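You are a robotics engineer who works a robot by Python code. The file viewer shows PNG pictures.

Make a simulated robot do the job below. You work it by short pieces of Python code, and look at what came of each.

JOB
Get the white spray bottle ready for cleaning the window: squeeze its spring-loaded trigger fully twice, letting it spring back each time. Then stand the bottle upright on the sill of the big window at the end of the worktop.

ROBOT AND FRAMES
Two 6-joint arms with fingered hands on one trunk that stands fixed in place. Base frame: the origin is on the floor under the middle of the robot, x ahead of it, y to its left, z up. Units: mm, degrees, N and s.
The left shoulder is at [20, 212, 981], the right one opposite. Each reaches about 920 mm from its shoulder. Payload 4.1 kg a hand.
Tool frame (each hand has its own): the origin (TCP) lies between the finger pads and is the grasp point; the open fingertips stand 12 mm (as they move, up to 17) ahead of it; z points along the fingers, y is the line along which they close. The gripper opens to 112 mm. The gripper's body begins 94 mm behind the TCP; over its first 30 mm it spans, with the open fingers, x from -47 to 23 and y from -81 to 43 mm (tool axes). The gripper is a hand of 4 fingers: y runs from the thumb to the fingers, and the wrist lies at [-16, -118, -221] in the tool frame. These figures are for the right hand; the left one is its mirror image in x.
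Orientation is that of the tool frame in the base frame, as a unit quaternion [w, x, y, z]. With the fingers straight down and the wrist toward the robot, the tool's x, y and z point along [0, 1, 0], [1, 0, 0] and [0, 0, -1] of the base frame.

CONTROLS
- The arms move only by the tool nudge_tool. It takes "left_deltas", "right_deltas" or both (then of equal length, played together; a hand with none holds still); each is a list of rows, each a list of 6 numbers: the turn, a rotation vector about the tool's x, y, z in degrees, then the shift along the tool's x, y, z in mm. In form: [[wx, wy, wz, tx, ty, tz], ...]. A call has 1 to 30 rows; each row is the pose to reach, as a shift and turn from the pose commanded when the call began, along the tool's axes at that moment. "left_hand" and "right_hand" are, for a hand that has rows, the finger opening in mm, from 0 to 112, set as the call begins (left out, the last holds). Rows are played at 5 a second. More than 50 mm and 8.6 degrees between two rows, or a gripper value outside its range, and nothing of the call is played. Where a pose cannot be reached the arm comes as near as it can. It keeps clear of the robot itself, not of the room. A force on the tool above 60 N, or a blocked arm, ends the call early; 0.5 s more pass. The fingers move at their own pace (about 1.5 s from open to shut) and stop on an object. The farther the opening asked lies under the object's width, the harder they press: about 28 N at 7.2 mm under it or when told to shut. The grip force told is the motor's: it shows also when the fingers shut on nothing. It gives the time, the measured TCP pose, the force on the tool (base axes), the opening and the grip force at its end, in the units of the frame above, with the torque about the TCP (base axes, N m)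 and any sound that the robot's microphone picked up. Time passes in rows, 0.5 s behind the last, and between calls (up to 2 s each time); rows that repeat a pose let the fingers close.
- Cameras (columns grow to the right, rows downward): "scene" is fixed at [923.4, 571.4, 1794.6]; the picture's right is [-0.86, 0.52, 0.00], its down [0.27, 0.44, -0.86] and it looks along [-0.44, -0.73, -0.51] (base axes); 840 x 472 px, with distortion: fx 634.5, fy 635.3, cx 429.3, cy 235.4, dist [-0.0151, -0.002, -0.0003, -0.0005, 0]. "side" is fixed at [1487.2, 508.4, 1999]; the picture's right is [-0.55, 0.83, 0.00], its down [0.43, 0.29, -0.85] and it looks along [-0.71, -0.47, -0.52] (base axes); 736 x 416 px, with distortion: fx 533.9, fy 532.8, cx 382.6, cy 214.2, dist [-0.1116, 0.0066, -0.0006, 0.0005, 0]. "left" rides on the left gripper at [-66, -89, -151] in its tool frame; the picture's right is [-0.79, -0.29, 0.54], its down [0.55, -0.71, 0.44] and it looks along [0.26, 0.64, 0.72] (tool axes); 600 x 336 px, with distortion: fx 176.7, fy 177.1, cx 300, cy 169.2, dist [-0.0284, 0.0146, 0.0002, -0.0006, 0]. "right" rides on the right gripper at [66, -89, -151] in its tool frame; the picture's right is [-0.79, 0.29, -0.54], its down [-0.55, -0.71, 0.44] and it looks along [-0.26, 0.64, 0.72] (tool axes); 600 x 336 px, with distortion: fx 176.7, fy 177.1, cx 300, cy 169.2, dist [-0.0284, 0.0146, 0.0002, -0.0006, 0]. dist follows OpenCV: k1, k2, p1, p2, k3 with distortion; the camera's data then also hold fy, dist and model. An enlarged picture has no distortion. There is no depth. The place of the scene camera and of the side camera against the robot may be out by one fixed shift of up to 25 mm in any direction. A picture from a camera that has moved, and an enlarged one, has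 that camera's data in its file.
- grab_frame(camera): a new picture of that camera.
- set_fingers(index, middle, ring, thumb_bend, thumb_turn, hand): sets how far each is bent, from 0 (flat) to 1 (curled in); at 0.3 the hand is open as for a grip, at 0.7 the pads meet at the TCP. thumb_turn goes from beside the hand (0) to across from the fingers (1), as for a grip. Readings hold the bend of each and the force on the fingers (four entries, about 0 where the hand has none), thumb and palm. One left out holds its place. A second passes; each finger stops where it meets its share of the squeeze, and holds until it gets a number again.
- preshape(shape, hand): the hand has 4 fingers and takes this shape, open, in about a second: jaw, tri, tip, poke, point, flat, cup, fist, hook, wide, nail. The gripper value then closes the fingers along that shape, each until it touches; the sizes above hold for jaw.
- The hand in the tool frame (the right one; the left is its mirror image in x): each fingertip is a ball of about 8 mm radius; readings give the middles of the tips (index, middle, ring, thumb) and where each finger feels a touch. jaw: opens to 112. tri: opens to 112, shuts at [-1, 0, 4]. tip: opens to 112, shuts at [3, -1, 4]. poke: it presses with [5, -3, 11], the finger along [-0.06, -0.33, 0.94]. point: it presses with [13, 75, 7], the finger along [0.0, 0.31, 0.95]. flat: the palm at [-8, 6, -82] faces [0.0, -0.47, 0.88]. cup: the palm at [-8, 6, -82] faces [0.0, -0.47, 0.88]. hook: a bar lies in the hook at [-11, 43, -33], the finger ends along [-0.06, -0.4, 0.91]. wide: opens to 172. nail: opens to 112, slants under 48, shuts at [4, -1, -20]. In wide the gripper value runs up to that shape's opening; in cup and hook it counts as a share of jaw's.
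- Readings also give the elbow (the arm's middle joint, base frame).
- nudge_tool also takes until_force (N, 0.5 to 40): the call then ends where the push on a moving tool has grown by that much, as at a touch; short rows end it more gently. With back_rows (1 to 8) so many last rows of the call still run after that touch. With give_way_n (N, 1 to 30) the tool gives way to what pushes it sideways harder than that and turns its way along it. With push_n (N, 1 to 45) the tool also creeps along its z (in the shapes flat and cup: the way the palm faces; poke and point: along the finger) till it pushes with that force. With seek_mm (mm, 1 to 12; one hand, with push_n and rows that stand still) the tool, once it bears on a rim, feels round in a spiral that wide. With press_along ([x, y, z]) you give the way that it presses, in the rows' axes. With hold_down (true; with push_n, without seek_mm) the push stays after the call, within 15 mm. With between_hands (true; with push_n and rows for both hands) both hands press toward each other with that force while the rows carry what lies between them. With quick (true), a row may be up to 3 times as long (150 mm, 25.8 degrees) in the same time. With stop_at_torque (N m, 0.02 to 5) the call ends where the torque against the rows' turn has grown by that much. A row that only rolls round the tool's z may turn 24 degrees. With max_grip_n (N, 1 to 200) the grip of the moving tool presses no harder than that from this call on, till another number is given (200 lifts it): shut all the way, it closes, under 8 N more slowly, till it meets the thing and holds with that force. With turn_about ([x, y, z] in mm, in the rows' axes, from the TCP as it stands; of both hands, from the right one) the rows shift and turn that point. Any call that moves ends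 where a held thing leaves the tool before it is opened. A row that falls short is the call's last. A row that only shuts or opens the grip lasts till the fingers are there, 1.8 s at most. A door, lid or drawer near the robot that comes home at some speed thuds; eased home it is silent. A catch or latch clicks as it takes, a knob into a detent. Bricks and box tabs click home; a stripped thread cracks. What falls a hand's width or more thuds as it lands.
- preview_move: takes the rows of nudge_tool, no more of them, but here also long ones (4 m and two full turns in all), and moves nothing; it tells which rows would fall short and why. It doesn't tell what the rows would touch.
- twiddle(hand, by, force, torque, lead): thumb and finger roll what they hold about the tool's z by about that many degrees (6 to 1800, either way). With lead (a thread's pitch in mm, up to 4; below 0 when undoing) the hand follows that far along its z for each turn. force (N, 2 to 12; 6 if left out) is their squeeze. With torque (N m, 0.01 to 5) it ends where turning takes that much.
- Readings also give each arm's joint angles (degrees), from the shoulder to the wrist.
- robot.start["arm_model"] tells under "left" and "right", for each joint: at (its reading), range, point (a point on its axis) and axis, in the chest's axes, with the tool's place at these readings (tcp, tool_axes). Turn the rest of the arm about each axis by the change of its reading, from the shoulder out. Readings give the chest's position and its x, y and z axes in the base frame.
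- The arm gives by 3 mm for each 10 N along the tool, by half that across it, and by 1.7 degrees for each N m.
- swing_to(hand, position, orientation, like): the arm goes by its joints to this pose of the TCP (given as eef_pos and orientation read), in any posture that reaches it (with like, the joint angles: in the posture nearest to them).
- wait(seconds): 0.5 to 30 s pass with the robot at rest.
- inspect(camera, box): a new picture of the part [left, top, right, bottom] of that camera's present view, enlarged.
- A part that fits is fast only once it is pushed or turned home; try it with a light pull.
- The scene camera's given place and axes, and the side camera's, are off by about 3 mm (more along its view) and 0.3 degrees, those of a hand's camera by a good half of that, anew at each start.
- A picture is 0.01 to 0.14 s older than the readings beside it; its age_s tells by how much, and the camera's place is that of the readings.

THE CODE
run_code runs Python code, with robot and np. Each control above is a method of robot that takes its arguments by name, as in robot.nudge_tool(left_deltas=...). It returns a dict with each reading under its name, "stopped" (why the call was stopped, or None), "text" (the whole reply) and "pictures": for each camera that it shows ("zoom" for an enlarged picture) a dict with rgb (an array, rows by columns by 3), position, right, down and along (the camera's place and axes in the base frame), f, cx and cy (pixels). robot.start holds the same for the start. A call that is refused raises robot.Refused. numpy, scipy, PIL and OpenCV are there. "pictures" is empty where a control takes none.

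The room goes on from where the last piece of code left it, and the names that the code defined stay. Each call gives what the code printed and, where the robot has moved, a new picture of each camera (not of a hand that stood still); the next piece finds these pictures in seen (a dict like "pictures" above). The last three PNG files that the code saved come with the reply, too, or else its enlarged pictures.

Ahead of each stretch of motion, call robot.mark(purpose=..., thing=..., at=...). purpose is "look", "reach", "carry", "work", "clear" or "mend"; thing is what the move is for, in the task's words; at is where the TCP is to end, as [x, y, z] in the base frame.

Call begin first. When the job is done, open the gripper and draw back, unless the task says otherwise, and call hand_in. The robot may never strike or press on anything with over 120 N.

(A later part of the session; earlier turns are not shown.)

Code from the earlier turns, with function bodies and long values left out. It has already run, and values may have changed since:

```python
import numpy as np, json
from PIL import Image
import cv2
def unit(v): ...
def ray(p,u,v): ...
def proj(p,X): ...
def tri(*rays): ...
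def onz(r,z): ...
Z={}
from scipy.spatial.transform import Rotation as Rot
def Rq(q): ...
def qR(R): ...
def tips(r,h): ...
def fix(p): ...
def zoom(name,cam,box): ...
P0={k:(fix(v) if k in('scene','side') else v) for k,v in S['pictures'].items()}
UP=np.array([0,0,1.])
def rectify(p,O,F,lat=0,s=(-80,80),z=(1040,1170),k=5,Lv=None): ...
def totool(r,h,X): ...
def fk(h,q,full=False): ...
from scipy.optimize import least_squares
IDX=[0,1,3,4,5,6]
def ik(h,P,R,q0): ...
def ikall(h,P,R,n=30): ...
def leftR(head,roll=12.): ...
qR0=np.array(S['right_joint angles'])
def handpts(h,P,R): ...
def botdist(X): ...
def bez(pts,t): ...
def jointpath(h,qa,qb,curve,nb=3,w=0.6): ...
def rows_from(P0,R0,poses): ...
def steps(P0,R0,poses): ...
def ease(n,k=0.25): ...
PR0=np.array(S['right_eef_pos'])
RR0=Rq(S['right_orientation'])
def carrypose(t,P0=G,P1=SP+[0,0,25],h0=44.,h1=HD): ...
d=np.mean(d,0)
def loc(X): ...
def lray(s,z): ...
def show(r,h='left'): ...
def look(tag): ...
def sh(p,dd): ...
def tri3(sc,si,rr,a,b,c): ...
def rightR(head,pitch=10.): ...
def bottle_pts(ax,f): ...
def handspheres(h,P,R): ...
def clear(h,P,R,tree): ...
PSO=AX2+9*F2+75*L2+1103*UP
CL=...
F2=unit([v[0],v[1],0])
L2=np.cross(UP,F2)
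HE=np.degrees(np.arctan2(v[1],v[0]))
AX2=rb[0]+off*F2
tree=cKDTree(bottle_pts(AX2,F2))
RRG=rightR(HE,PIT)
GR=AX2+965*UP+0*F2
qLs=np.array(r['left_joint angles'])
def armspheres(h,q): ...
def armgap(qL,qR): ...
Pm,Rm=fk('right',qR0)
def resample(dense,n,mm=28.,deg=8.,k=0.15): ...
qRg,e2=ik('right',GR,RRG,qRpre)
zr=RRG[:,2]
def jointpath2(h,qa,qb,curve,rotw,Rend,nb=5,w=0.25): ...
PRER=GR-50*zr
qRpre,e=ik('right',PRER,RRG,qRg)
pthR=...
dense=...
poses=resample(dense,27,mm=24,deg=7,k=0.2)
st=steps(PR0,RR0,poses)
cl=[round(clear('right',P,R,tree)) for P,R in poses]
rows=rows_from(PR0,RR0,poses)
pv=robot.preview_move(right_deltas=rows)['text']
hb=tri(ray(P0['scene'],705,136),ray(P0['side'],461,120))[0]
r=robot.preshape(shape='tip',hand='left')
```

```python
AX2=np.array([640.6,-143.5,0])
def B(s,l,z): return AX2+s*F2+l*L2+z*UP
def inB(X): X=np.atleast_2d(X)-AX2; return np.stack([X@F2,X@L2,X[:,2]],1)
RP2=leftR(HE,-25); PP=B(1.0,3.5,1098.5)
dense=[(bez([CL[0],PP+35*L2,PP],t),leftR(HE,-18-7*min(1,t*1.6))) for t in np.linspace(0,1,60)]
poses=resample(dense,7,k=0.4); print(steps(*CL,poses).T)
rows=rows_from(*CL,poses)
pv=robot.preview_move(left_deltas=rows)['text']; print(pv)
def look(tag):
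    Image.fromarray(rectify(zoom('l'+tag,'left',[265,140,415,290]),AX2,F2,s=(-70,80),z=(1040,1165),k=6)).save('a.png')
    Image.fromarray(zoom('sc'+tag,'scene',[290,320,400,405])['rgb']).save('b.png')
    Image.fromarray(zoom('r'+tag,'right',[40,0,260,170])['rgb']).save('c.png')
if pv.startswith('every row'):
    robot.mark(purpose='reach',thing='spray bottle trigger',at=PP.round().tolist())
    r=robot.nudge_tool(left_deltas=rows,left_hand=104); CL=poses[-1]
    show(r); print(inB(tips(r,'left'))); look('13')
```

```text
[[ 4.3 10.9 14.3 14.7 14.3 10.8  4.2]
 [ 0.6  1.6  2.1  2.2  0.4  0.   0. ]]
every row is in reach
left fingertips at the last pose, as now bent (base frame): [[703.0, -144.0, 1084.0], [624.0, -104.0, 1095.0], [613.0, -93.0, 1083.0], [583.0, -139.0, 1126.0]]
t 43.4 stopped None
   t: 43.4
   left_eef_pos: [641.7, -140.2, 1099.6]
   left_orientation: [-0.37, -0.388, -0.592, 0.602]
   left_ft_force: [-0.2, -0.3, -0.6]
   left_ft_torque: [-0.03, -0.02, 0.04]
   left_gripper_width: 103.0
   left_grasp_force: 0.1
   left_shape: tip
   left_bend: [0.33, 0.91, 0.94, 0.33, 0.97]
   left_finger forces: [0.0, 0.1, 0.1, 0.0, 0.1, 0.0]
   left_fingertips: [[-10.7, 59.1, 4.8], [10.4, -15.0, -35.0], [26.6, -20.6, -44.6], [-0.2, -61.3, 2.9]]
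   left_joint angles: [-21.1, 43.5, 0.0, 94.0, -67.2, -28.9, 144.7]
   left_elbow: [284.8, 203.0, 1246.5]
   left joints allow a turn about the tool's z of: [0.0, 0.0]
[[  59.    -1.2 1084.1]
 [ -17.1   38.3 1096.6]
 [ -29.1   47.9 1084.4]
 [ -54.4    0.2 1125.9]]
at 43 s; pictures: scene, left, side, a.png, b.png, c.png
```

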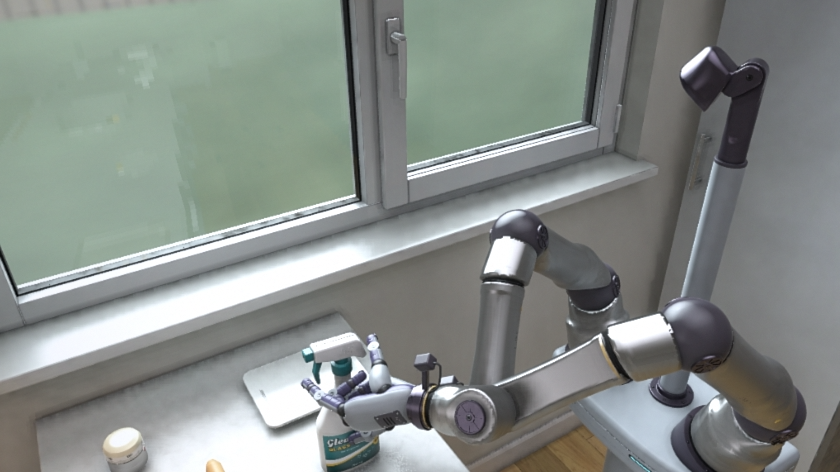

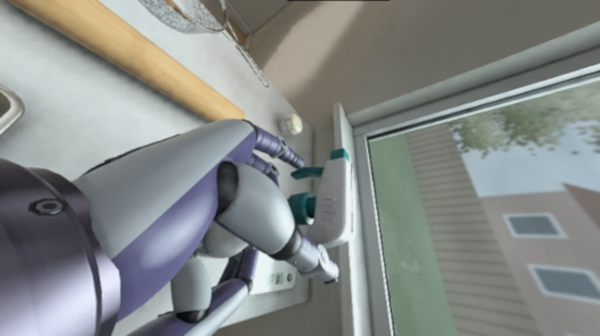

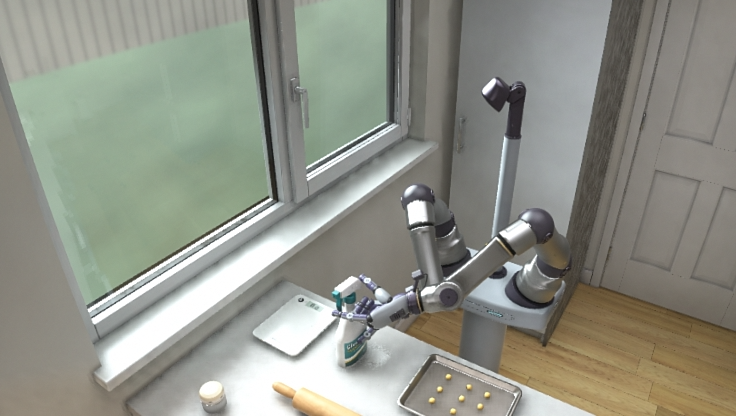

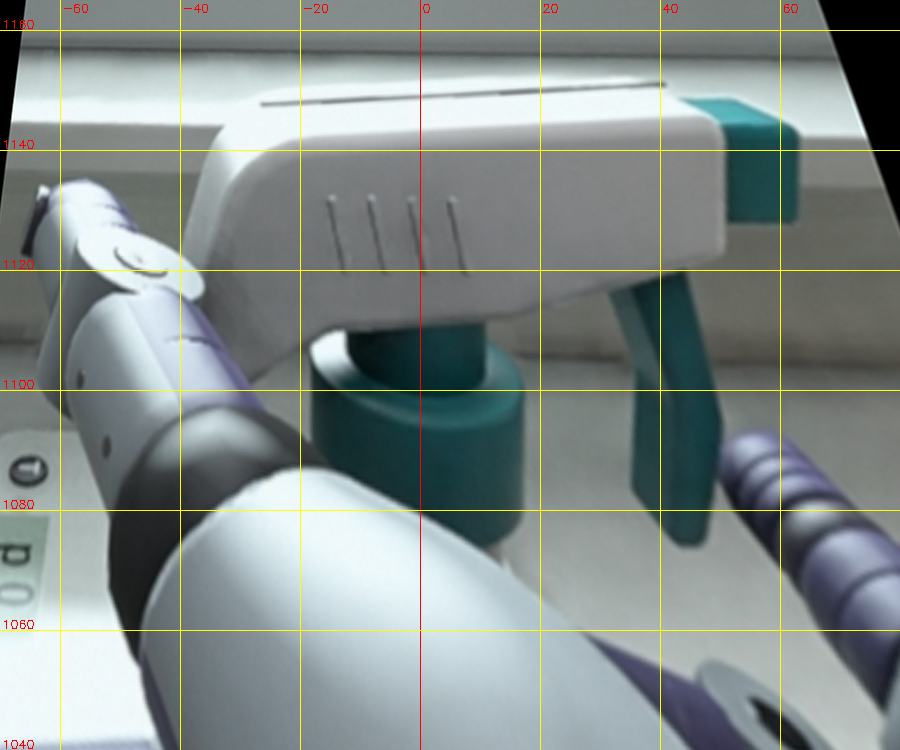

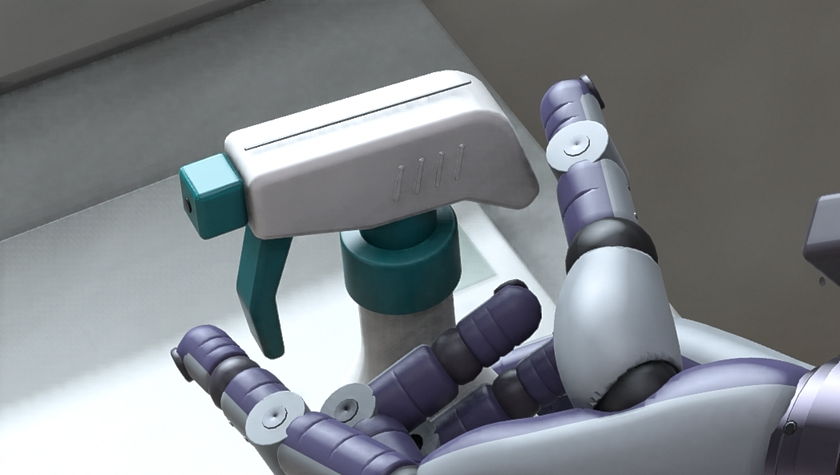

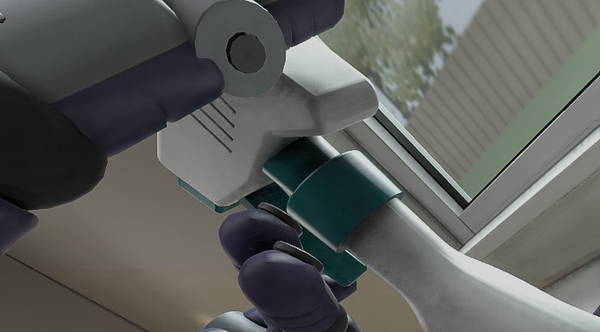

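```python
z=zoom('si13','side',[325,268,390,325]); Image.fromarray(z['rgb']).save('b.png')
zs=sh(Z['sc13'],d)
def onplane(rr,l=0):
    o,dd=rr; t=(l-(o-AX2)@L2)/(dd@L2); return inB(o+dd*t)[0]
for n,p in [('ridge back',(471,83)),('ridge front',(245,149)),('index',(204,346)),('thumb',(566,103)),('trig tip',(272,356))]:
    print(n,onplane(ray(zs,*p)),onplane(ray(zs,*p),3))
for n,p in [('ridge back',(-26.5,1147.7)),('ridge front',(41,1151)),('index',(57,1086)),('thumb',(-56,1127))]: print('leftcam',n,p)
TH=B(-46,0,1121)
def sq(t,sh_=9.,roll=4.):
    R=leftR(HE,-25-roll*t); Pth=(TH-PP)@RP2   # thumb point in the tool frame
    Pth=Pth+np.array([0,sh_*t,0]); return TH-R@Pth,R
poses=[sq(t) for t in (0,0.25,0.6,0.9,1,1,1,1)]
print(np.array(rows_from(*CL,poses)))
print(robot.preview_move(left_deltas=rows_from(*CL,poses))['text'])
```

```text
ridge back [ -26.    -0.  1149.2] [ -24.8    3.  1151.8]
ridge front [  40.5   -0.  1153.2] [  41.4    3.  1155.8]
index [  58.9    0.  1089.3] [  59.7    3.  1092.2]
thumb [ -54.3   -0.  1130.3] [ -53.    3. 1133.]
trig tip [  40.    -0.  1076.6] [  40.9    3.  1079.5]
leftcam ridge back (-26.5, 1147.7)
leftcam ridge front (41, 1151)
leftcam index (57, 1086)
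leftcam thumb (-56, 1127)
[[ 0.   0.   0.   0.   0.   0. ]
 [-0.  -0.  -1.   0.9 -2.3  0. ]
 [-0.  -0.  -2.4  2.  -5.5 -0. ]
 [ 0.  -0.  -3.6  2.8 -8.2  0. ]
 [ 0.  -0.  -4.   3.  -9.1  0. ]
 [ 0.  -0.  -4.   3.  -9.1  0. ]
 [ 0.  -0.  -4.   3.  -9.1  0. ]
 [ 0.  -0.  -4.   3.  -9.1  0. ]]
every row is in reach
left fingertips at the last pose, as now bent (base frame): [[689.0, -146.0, 1081.0], [615.0, -103.0, 1098.0], [602.0, -93.0, 1087.0], [579.0, -140.0, 1130.0]]
at 43 s; pictures: scene, side, b.png
```

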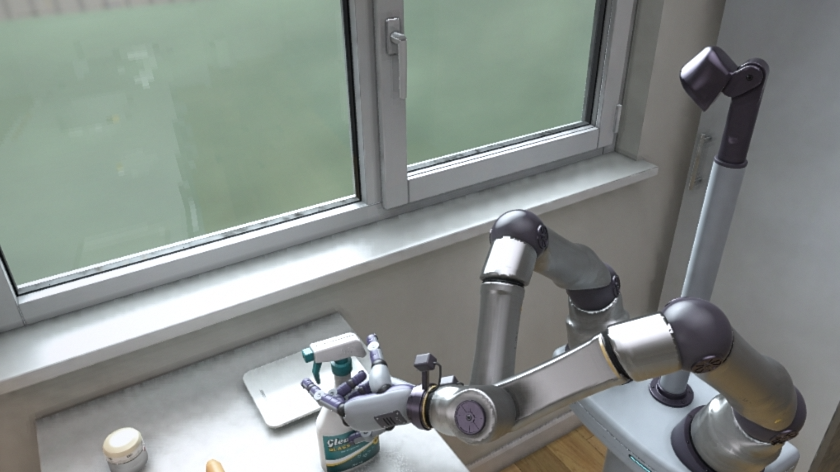

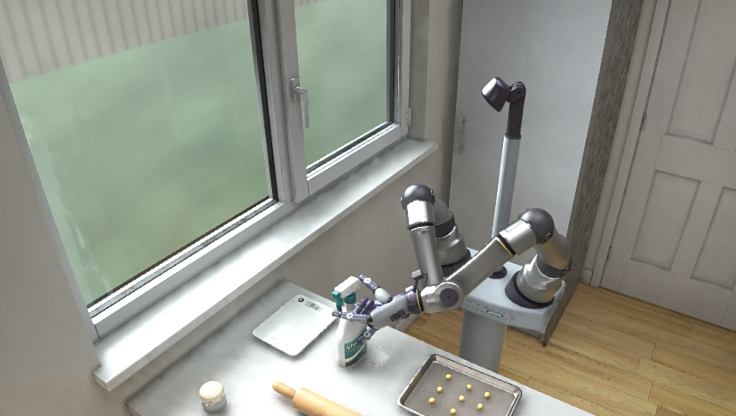

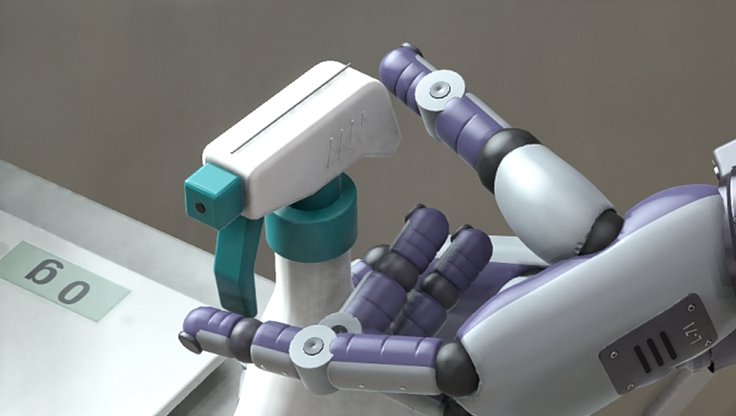

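```python
poses=[sq(t) for t in (0,0.1,0.35,0.65,0.9,1,1,1)]
robot.mark(purpose='work',thing='spray bottle trigger',at=poses[-1][0].round().tolist())
r=robot.nudge_tool(left_deltas=rows_from(*CL,poses),left_hand=52); CL=poses[-1]
print(r['text']); print(inB(tips(r,'left'))); look('14')
```

```text
t: 45.8
left_eef_pos: [632.8, -138.6, 1101.2]
left_orientation: [-0.35, -0.367, -0.603, 0.616]
left_ft_force: [2.5, -0.7, 1.9]
left_mean force: [1.95, -0.95, 1.34]
left_ft_torque: [0.01, 0.11, 0.01]
left_gripper_width: 66.5
left_grasp_force: 28.1
left_shape: tip
left_bend: [0.45, 1.0, 1.0, 0.47, 1.0]
left_finger forces: [27.3, 0.0, 0.1, 0.0, 25.4, 0.0]
left_fingertips: [[-10.4, 41.9, 5.4], [11.0, -20.3, -54.5], [28.5, -23.9, -63.2], [1.9, -43.5, 3.1]]
left_touch: [[-9.4, 37.5, 4.9], -, -, [1.0, -37.9, 3.0]]
left_joint angles: [-21.1, 42.1, 0.0, 95.4, -71.2, -27.8, 151.6]
left_elbow: [276.7, 208.0, 1247.6]
right_eef_pos: [639.7, -143.7, 965.8]
right_orientation: [0.011, 0.792, -0.012, 0.61]
right_ft_force: [-1.7, 0.7, 0.9]
right_mean force: [-2.29, 0.49, 1.48]
right_ft_torque: [-0.12, -0.04, -0.02]
right_gripper_width: 45.5
right_grasp_force: 28.0
right_shape: jaw
right_bend: [0.53, 0.52, 0.52, 0.55, 1.0]
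right_finger forces: [16.3, 8.6, 3.1, 0.0, 28.4, 0.0]
right_fingertips: [[10.5, 31.4, 4.9], [-10.7, 33.4, 4.3], [-31.9, 33.2, 0.2], [0.5, -33.9, 3.3]]
right_touch: [[9.0, 27.8, 3.6], [-11.2, 28.0, 3.9], [-31.4, 26.5, 0.5], [0.2, -30.0, 3.9]]
right_joint angles: [-27.7, 51.3, 0.0, 95.5, 71.4, -79.8, 34.2]
right_elbow: [298.1, -144.5, 1222.1]
left joints allow a turn about the tool's z of: [0.0, 0.0]
chest position: [-0.3, 0.2, 980.5]
chest axes: [[1.0, 0.0, 0.0], [0.0, 1.0, 0.0], [0.0, 0.0, 1.0]]
heard: click
[[  33.7   -0.7 1090. ]
 [ -31.2   59.1 1101.2]
 [ -42.8   67.7 1087.7]
 [ -46.9    1.5 1120.7]]
at 46 s; pictures: scene, left, side, a.png, b.png, c.png
```

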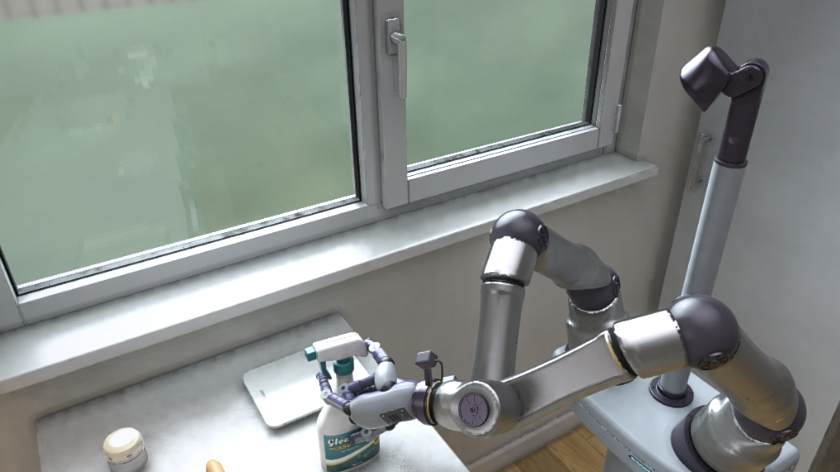

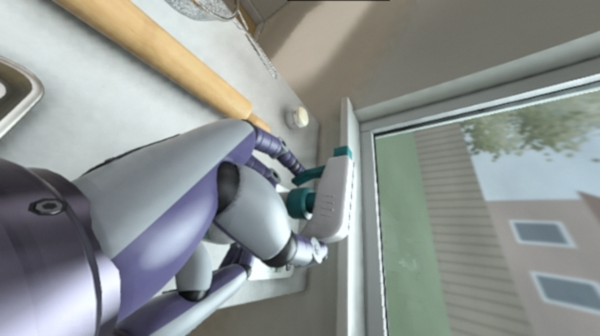

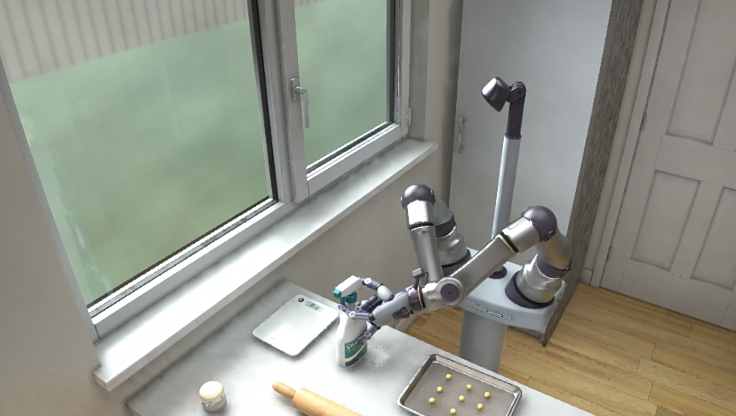

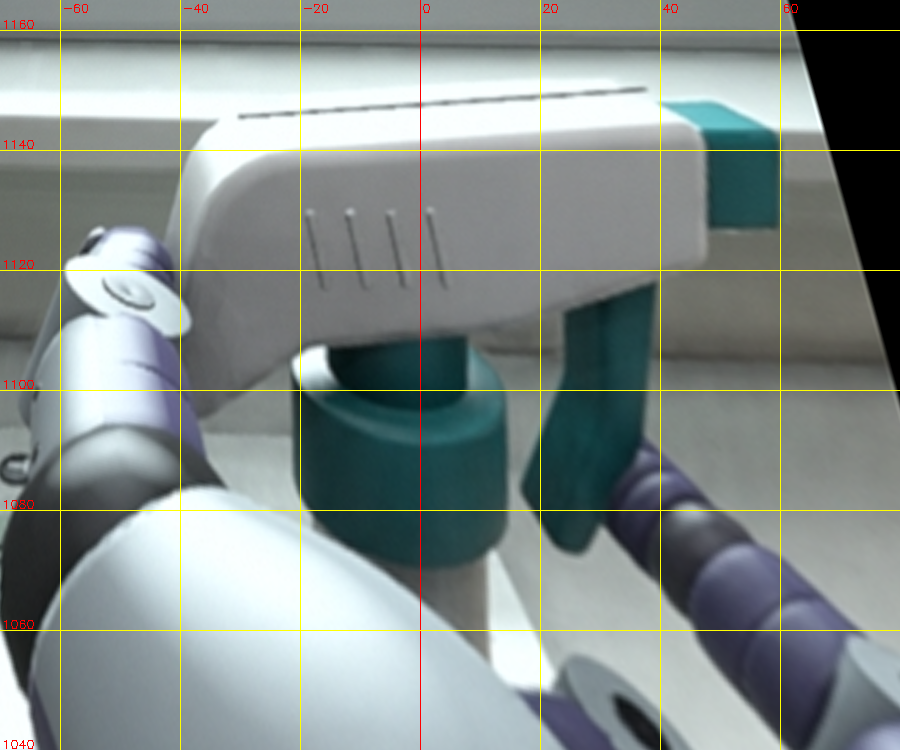

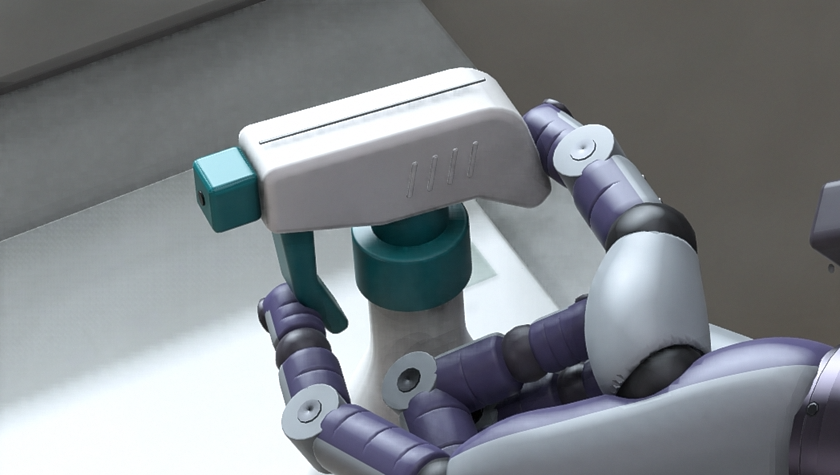

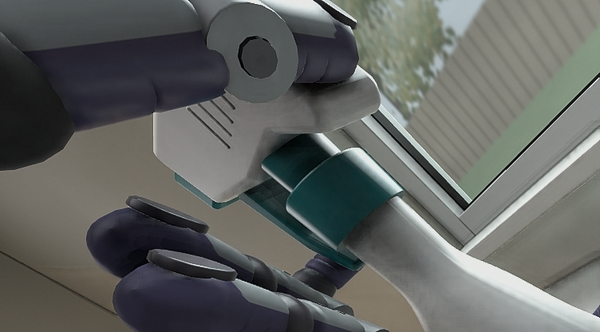

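```python
r14=r
zoom('sct14','scene',[305,335,365,390]); 
r=robot.nudge_tool(left_deltas=[[0,0,0,0,0,0]]*2,max_grip_n=20)
show(r); print(r['right_grasp_force'])
zoom('sct15','scene',[305,335,365,390])
Image.fromarray(np.hstack([Z['sct14']['rgb'][:,150:650],Z['sct15']['rgb'][:,150:650]])).save('a.png')
```

```text
t 46.7 stopped None
   t: 46.7
   left_eef_pos: [633.0, -138.7, 1100.9]
   left_orientation: [-0.351, -0.368, -0.602, 0.615]
   left_ft_force: [2.0, -1.0, 0.5]
   left_mean force: [2.35, -0.49, 0.65]
   left_ft_torque: [-0.02, -0.01, 0.04]
   left_gripper_width: 67.7
   left_grasp_force: 20.2
   left_shape: tip
   left_bend: [0.45, 1.0, 1.0, 0.47, 1.0]
   left_finger forces: [20.4, 0.0, 0.0, 0.0, 18.1, 0.0]
   left_fingertips: [[-10.4, 41.9, 5.4], [11.0, -20.3, -54.5], [28.5, -23.9, -63.2], [0.7, -42.8, 3.2]]
   left_touch: [[-10.0, 38.0, 4.2], -, -, [0.1, -36.6, 2.4]]
   left_joint angles: [-21.1, 42.1, 0.0, 95.4, -70.9, -27.8, 151.1]
   left_elbow: [276.7, 208.0, 1247.6]
   left joints allow a turn about the tool's z of: [0.0, 0.0]
27.8
at 47 s; pictures: scene, side, a.png
```

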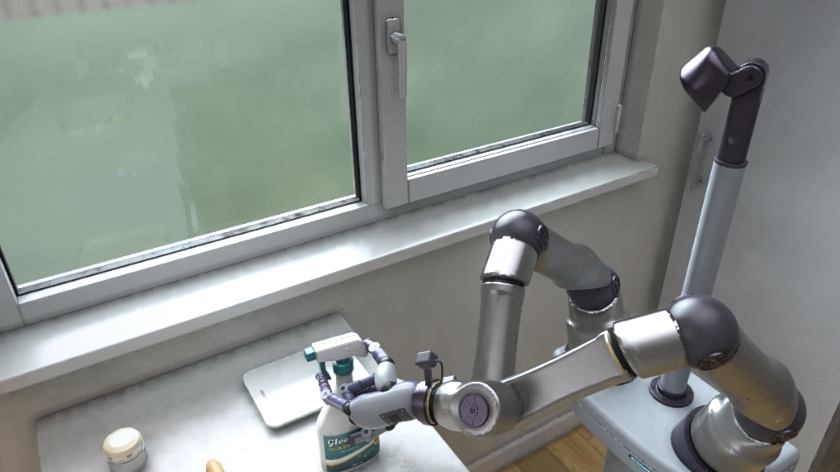

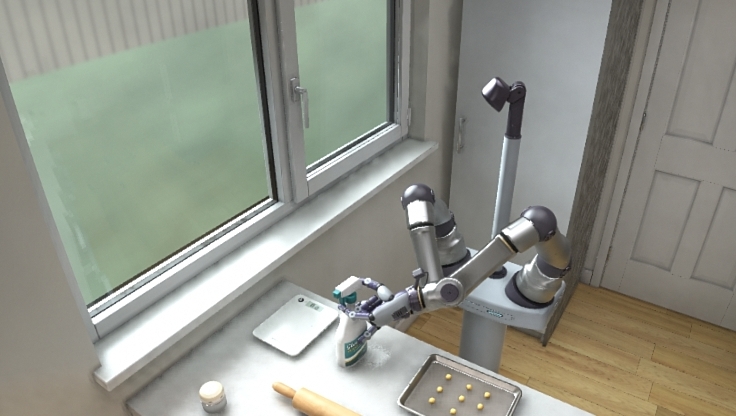

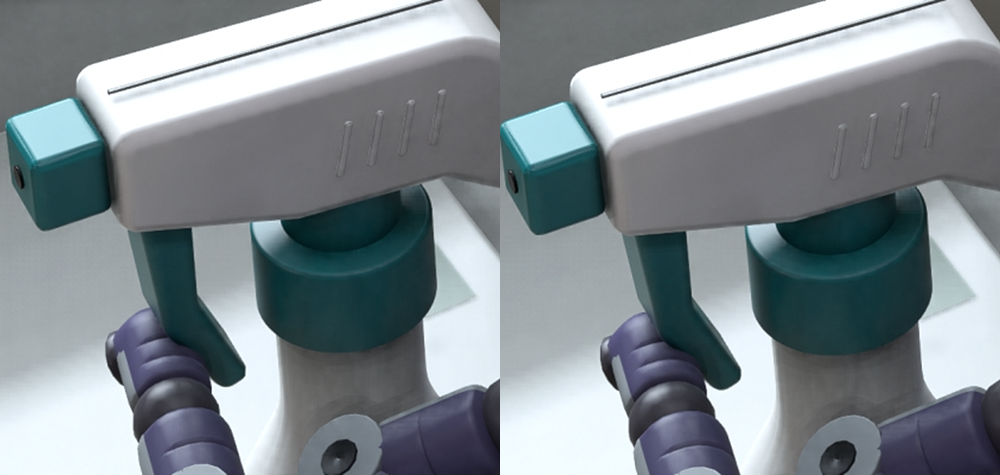

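```python
poses=[sq(t) for t in (0.3,0,0)]
robot.mark(purpose='work',thing='spray bottle trigger',at=poses[-1][0].round().tolist())
r=robot.nudge_tool(left_deltas=rows_from(*CL,poses),left_hand=102); CL=poses[-1]
show(r); print(r['right_ft_force'],r['right_grasp_force']); print(inB(tips(r,'left'))); look('16')
```

```text
t 47.8 stopped None
   t: 47.8
   left_eef_pos: [642.1, -139.8, 1098.7]
   left_orientation: [-0.37, -0.39, -0.591, 0.601]
   left_ft_force: [0.1, -0.3, 0.4]
   left_ft_torque: [0.02, 0.05, -0.01]
   left_gripper_width: 103.7
   left_grasp_force: 0.1
   left_shape: tip
   left_bend: [0.33, 0.96, 0.97, 0.34, 0.98]
   left_finger forces: [0.1, 0.0, 0.0, 0.0, 0.0, 0.1]
   left_fingertips: [[-11.2, 58.8, 4.7], [10.5, -19.4, -45.1], [27.3, -23.0, -51.5], [0.2, -60.8, 2.4]]
   left_joint angles: [-21.0, 43.5, 0.0, 94.0, -67.2, -28.9, 144.6]
   left_elbow: [286.7, 202.8, 1245.2]
   left joints allow a turn about the tool's z of: [0.0, 0.0]
[0.6, -0.3, 0.6] 27.8
[[  59.4   -0.9 1084. ]
 [ -20.7   48.8 1097.5]
 [ -31.    55.3 1083.8]
 [ -53.8    1.2 1124.2]]
at 48 s; pictures: scene, left, side, a.png, b.png, c.png
```

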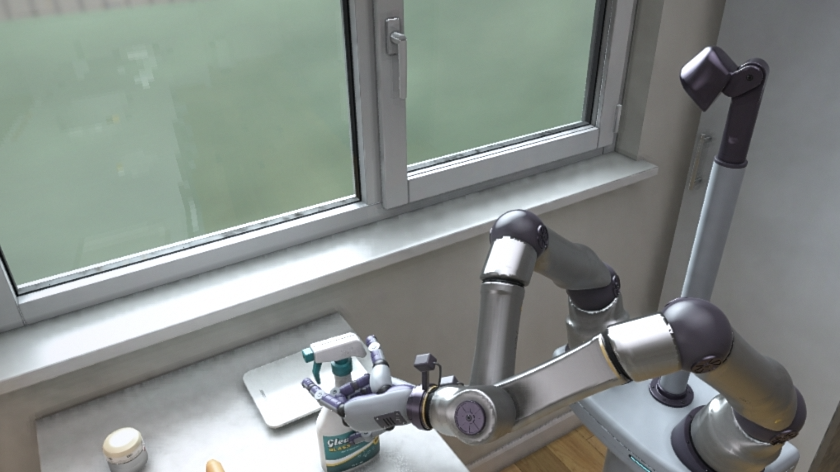

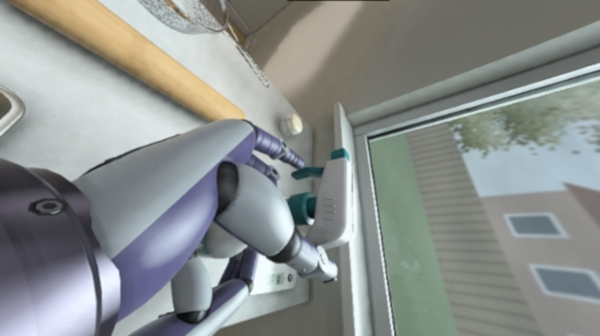

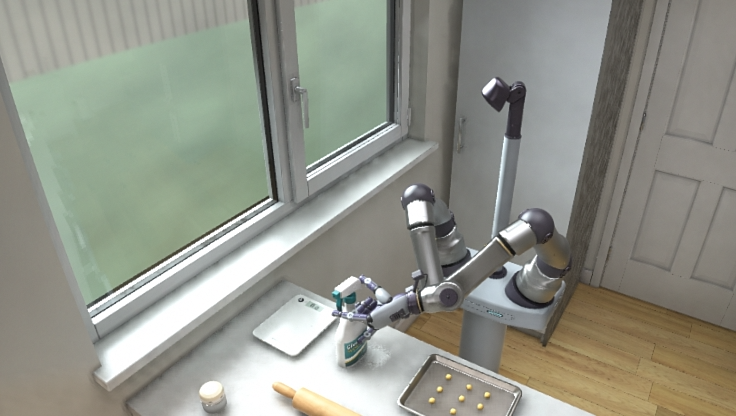

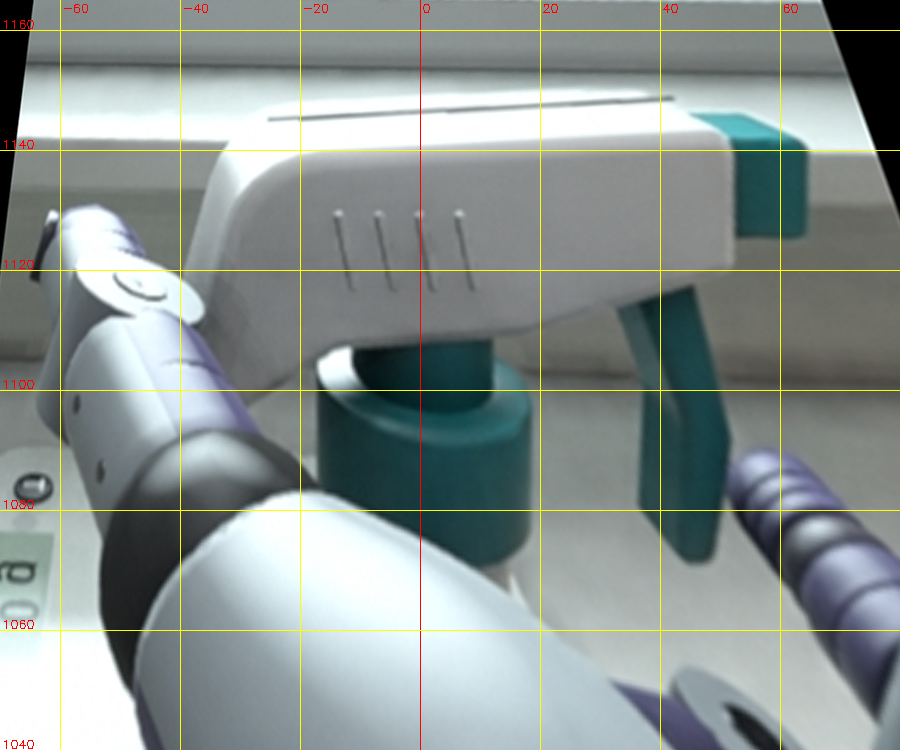

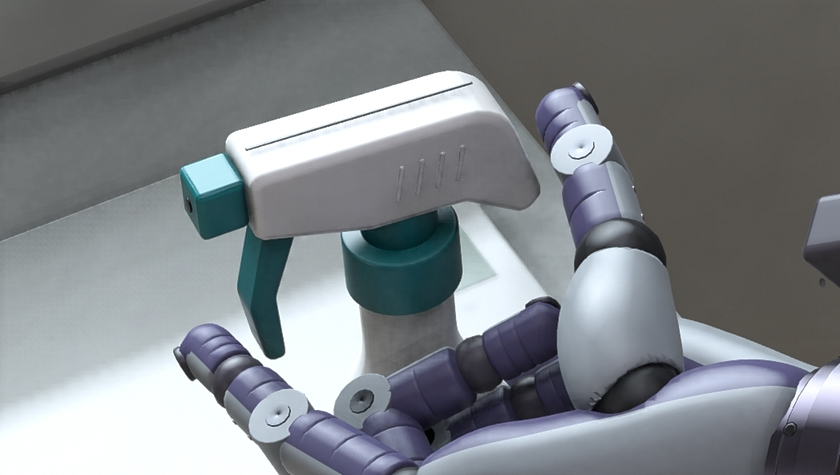

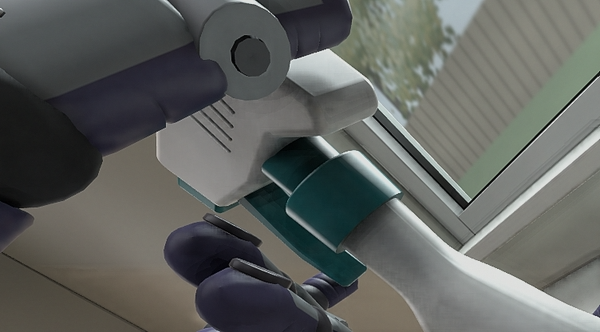

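```python
poses=[sq(t) for t in (0,0.1,0.35,0.65,0.9,1,1,1)]
robot.mark(purpose='work',thing='spray bottle trigger',at=poses[-1][0].round().tolist())
r=robot.nudge_tool(left_deltas=rows_from(*CL,poses),left_hand=52,max_grip_n=200); CL=poses[-1]
show(r); print(inB(tips(r,'left')))
zoom('sct17','scene',[305,335,365,390])
Image.fromarray(np.hstack([Z['sct14']['rgb'][:,150:650],Z['sct17']['rgb'][:,150:650]])).save('a.png')
```

```text
t 50.1 stopped None
   t: 50.1
   left_eef_pos: [632.9, -139.3, 1100.5]
   left_orientation: [-0.348, -0.367, -0.605, 0.614]
   left_ft_force: [1.6, -0.4, 0.6]
   left_mean force: [1.97, -0.72, 1.21]
   left_ft_torque: [-0.02, 0.1, 0.05]
   left_gripper_width: 70.9
   left_grasp_force: 27.8
   left_shape: tip
   left_bend: [0.44, 1.0, 1.0, 0.47, 1.0]
   left_finger forces: [24.6, 0.0, 0.0, 0.0, 23.0, 0.1]
   left_fingertips: [[-9.3, 42.7, 5.5], [10.3, -20.2, -54.6], [28.3, -24.7, -62.4], [1.8, -42.0, 3.7]]
   left_touch: [[-10.2, 37.9, 4.8], -, -, [0.8, -36.8, 4.4]]
   left_joint angles: [-21.1, 42.1, 0.0, 95.2, -72.2, -27.3, 152.5]
   left_elbow: [278.6, 204.8, 1250.0]
   left joints allow a turn about the tool's z of: [0.0, 0.0]
   heard: click
[[  34.    -1.4 1087.8]
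 [ -30.6   58.5 1101.5]
 [ -43.4   66.3 1088. ]
 [ -45.4    0.1 1119.4]]
at 50 s; pictures: scene, left, side, a.png
```

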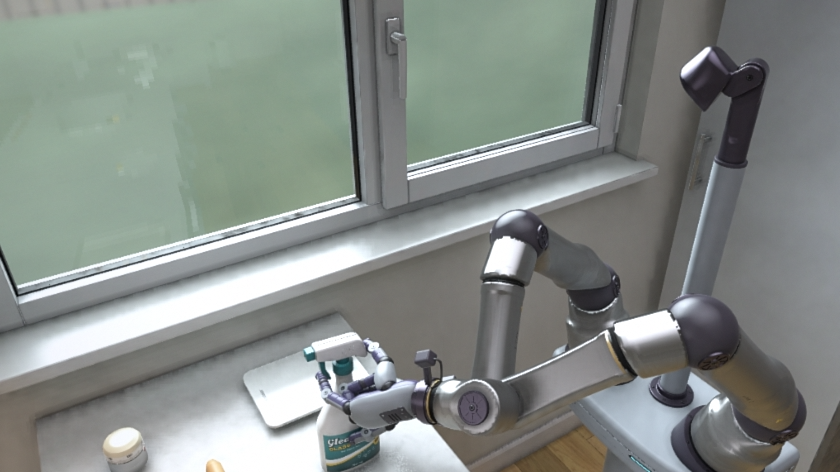

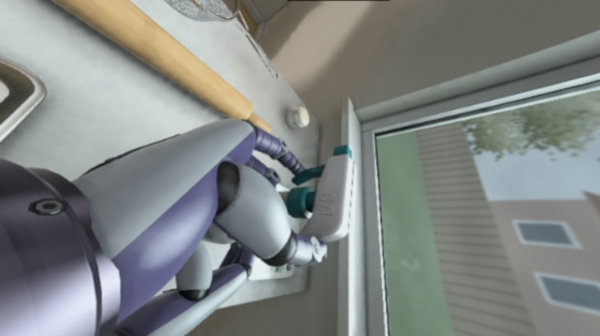

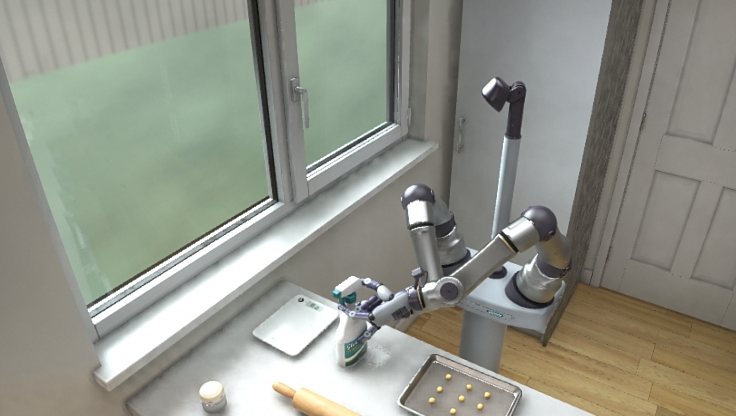

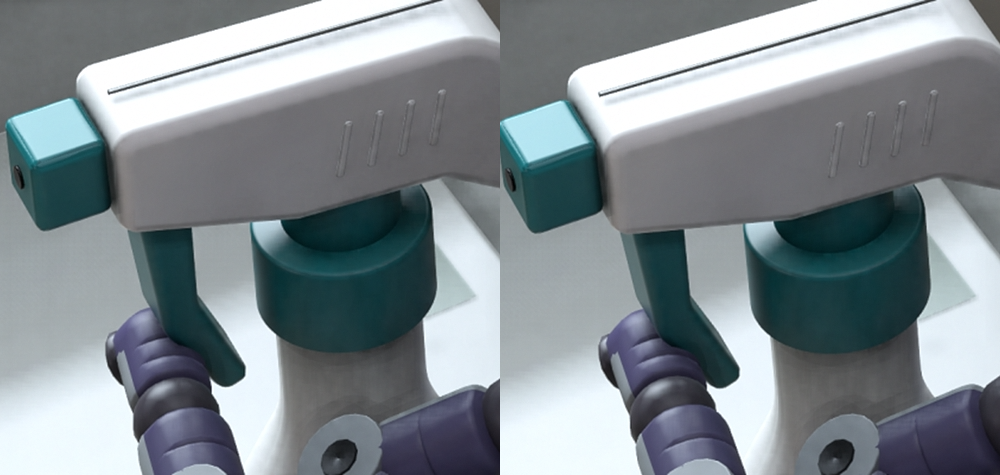

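```python
PLR=B(-25,205,1165); RLR=leftR(HE,-12)
dense=[(bez([PP,PP+95*L2,PLR],t),leftR(HE,-25+13*max(0,(t-0.2)/0.8))) for t in np.linspace(0,1,80)]
poses=[sq(t) for t in (0.3,0,0)]+resample(dense,10,k=0.35)
print(steps(*CL,poses).T)
rows=rows_from(*CL,poses)
pv=robot.preview_move(left_deltas=rows)['text']; print(pv)
if pv.startswith('every row'):
    robot.mark(purpose='clear',thing='spray bottle trigger',at=PLR.round().tolist())
    r=robot.nudge_tool(left_deltas=rows,left_hand=106); CL=poses[-1]
    print(r['text'])
    Image.fromarray(zoom('sc18','scene',[280,315,440,472])['rgb']).save('a.png')
```

```text
[[ 6.7  2.9  0.   7.  18.2 25.9 28.8 28.9 28.9 28.8 25.8 18.   6.7]
 [ 2.8  1.2  0.   0.   0.   1.   2.3  2.2  2.1  2.   1.7  1.2  0.4]]
every row is in reach
left fingertips at the last pose, as now bent (base frame): [[666.0, 57.0, 1166.0], [602.0, 119.0, 1159.0], [595.0, 127.0, 1143.0], [580.0, 60.0, 1172.0]]
t: 53.2
left_eef_pos: [621.9, 63.0, 1166.4]
left_orientation: [-0.436, -0.452, -0.545, 0.556]
left_ft_force: [-0.4, 0.7, 0.8]
left_ft_torque: [0.0, 0.0, 0.01]
left_gripper_width: 103.4
left_grasp_force: 0.2
left_shape: tip
left_bend: [0.32, 0.91, 0.94, 0.34, 0.98]
left_finger forces: [0.0, 0.1, 0.0, 0.0, 0.1, 0.0]
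left_fingertips: [[-11.9, 60.4, 5.2], [10.9, -15.4, -35.6], [26.5, -21.9, -44.5], [-0.4, -61.4, 3.0]]
left_joint angles: [0.1, 28.3, 0.0, 101.0, -86.3, -46.4, 144.9]
left_elbow: [228.2, 319.2, 1271.7]
right_eef_pos: [640.7, -143.0, 964.8]
right_orientation: [0.011, 0.792, -0.012, 0.61]
right_ft_force: [1.0, -0.2, 0.2]
right_ft_torque: [-0.07, 0.02, 0.0]
right_gripper_width: 45.4
right_grasp_force: 28.0
right_shape: jaw
right_bend: [0.53, 0.52, 0.52, 0.55, 1.0]
right_finger forces: [15.9, 8.4, 3.7, 0.0, 27.7, 0.0]
right_fingertips: [[10.5, 31.4, 4.9], [-10.7, 33.4, 4.3], [-31.9, 33.2, 0.2], [0.5, -33.9, 3.3]]
right_touch: [[8.8, 27.0, 3.4], [-11.4, 27.8, 4.0], [-31.2, 28.0, 0.2], [0.3, -28.0, 3.4]]
right_joint angles: [-27.7, 51.3, 0.0, 95.2, 71.5, -79.7, 34.1]
right_elbow: [297.0, -143.0, 1224.4]
left joints allow a turn about the tool's z of: [120.0, -10.0]
chest position: [-0.3, 0.2, 980.5]
chest axes: [[1.0, 0.0, 0.0], [0.0, 1.0, 0.0], [0.0, 0.0, 1.0]]
at 53 s; pictures: scene, left, side, a.png
```

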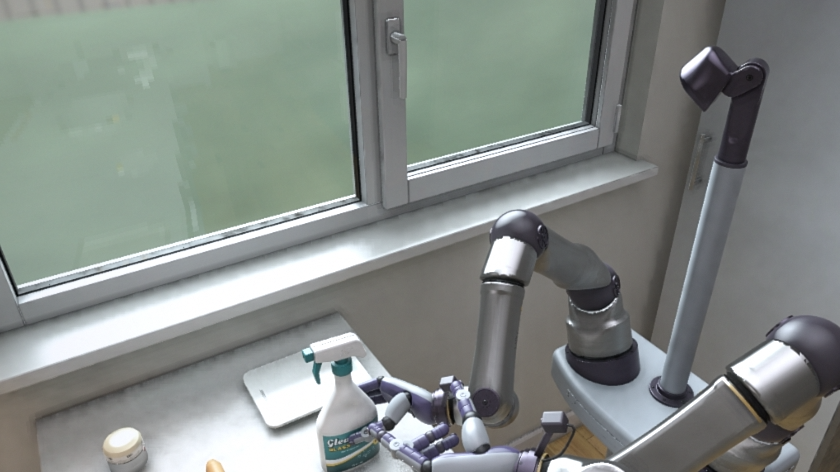

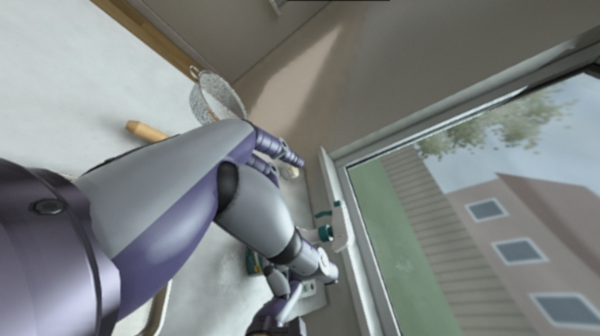

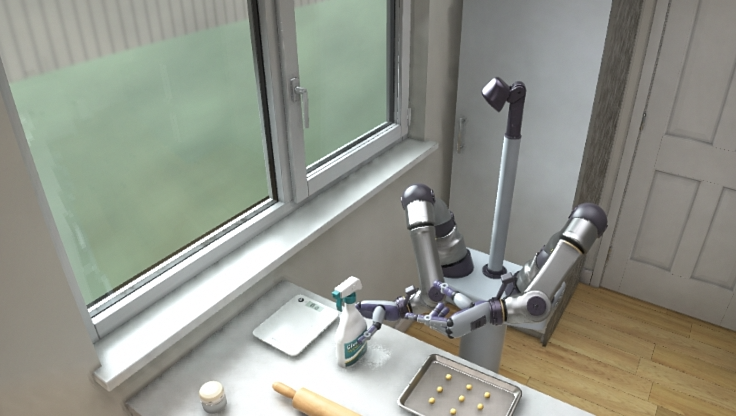

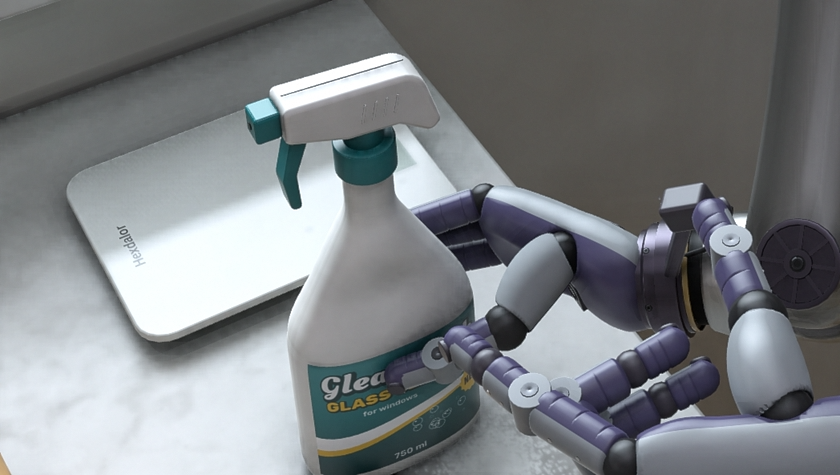

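```python
def overlay(p,lines,name=None):
    im=np.ascontiguousarray(p['rgb']).copy()
    for (y,z,c) in lines:
        X=np.array([[x,y,z] for x in np.arange(300,1161,20.)]); 
        X=X[((X-p['position'])@np.array(p['along']))>20]
        for u in proj(p,X):
            if np.abs(u).max()<3000: cv2.circle(im,(int(round(u[0])),int(round(u[1]))),1,c,-1)
    return im
LN=[(-485,1030,(255,0,0)),(-627,1030,(0,0,255))]
zl=zoom('l19','left',[290,130,440,336]); zr_=zoom('r19','right',[200,0,440,150])
Image.fromarray(np.vstack([overlay(zl,LN),overlay(zr_,LN)])).save('a.png')
Image.fromarray(overlay(Z['r_sill'],LN)).resize((1200,664)).save('b.png')
Image.fromarray(overlay(sh(Z['sc_sill'],d),LN)).save('c.png')
```

```text
at 53 s; pictures: a.png, b.png, c.png
```

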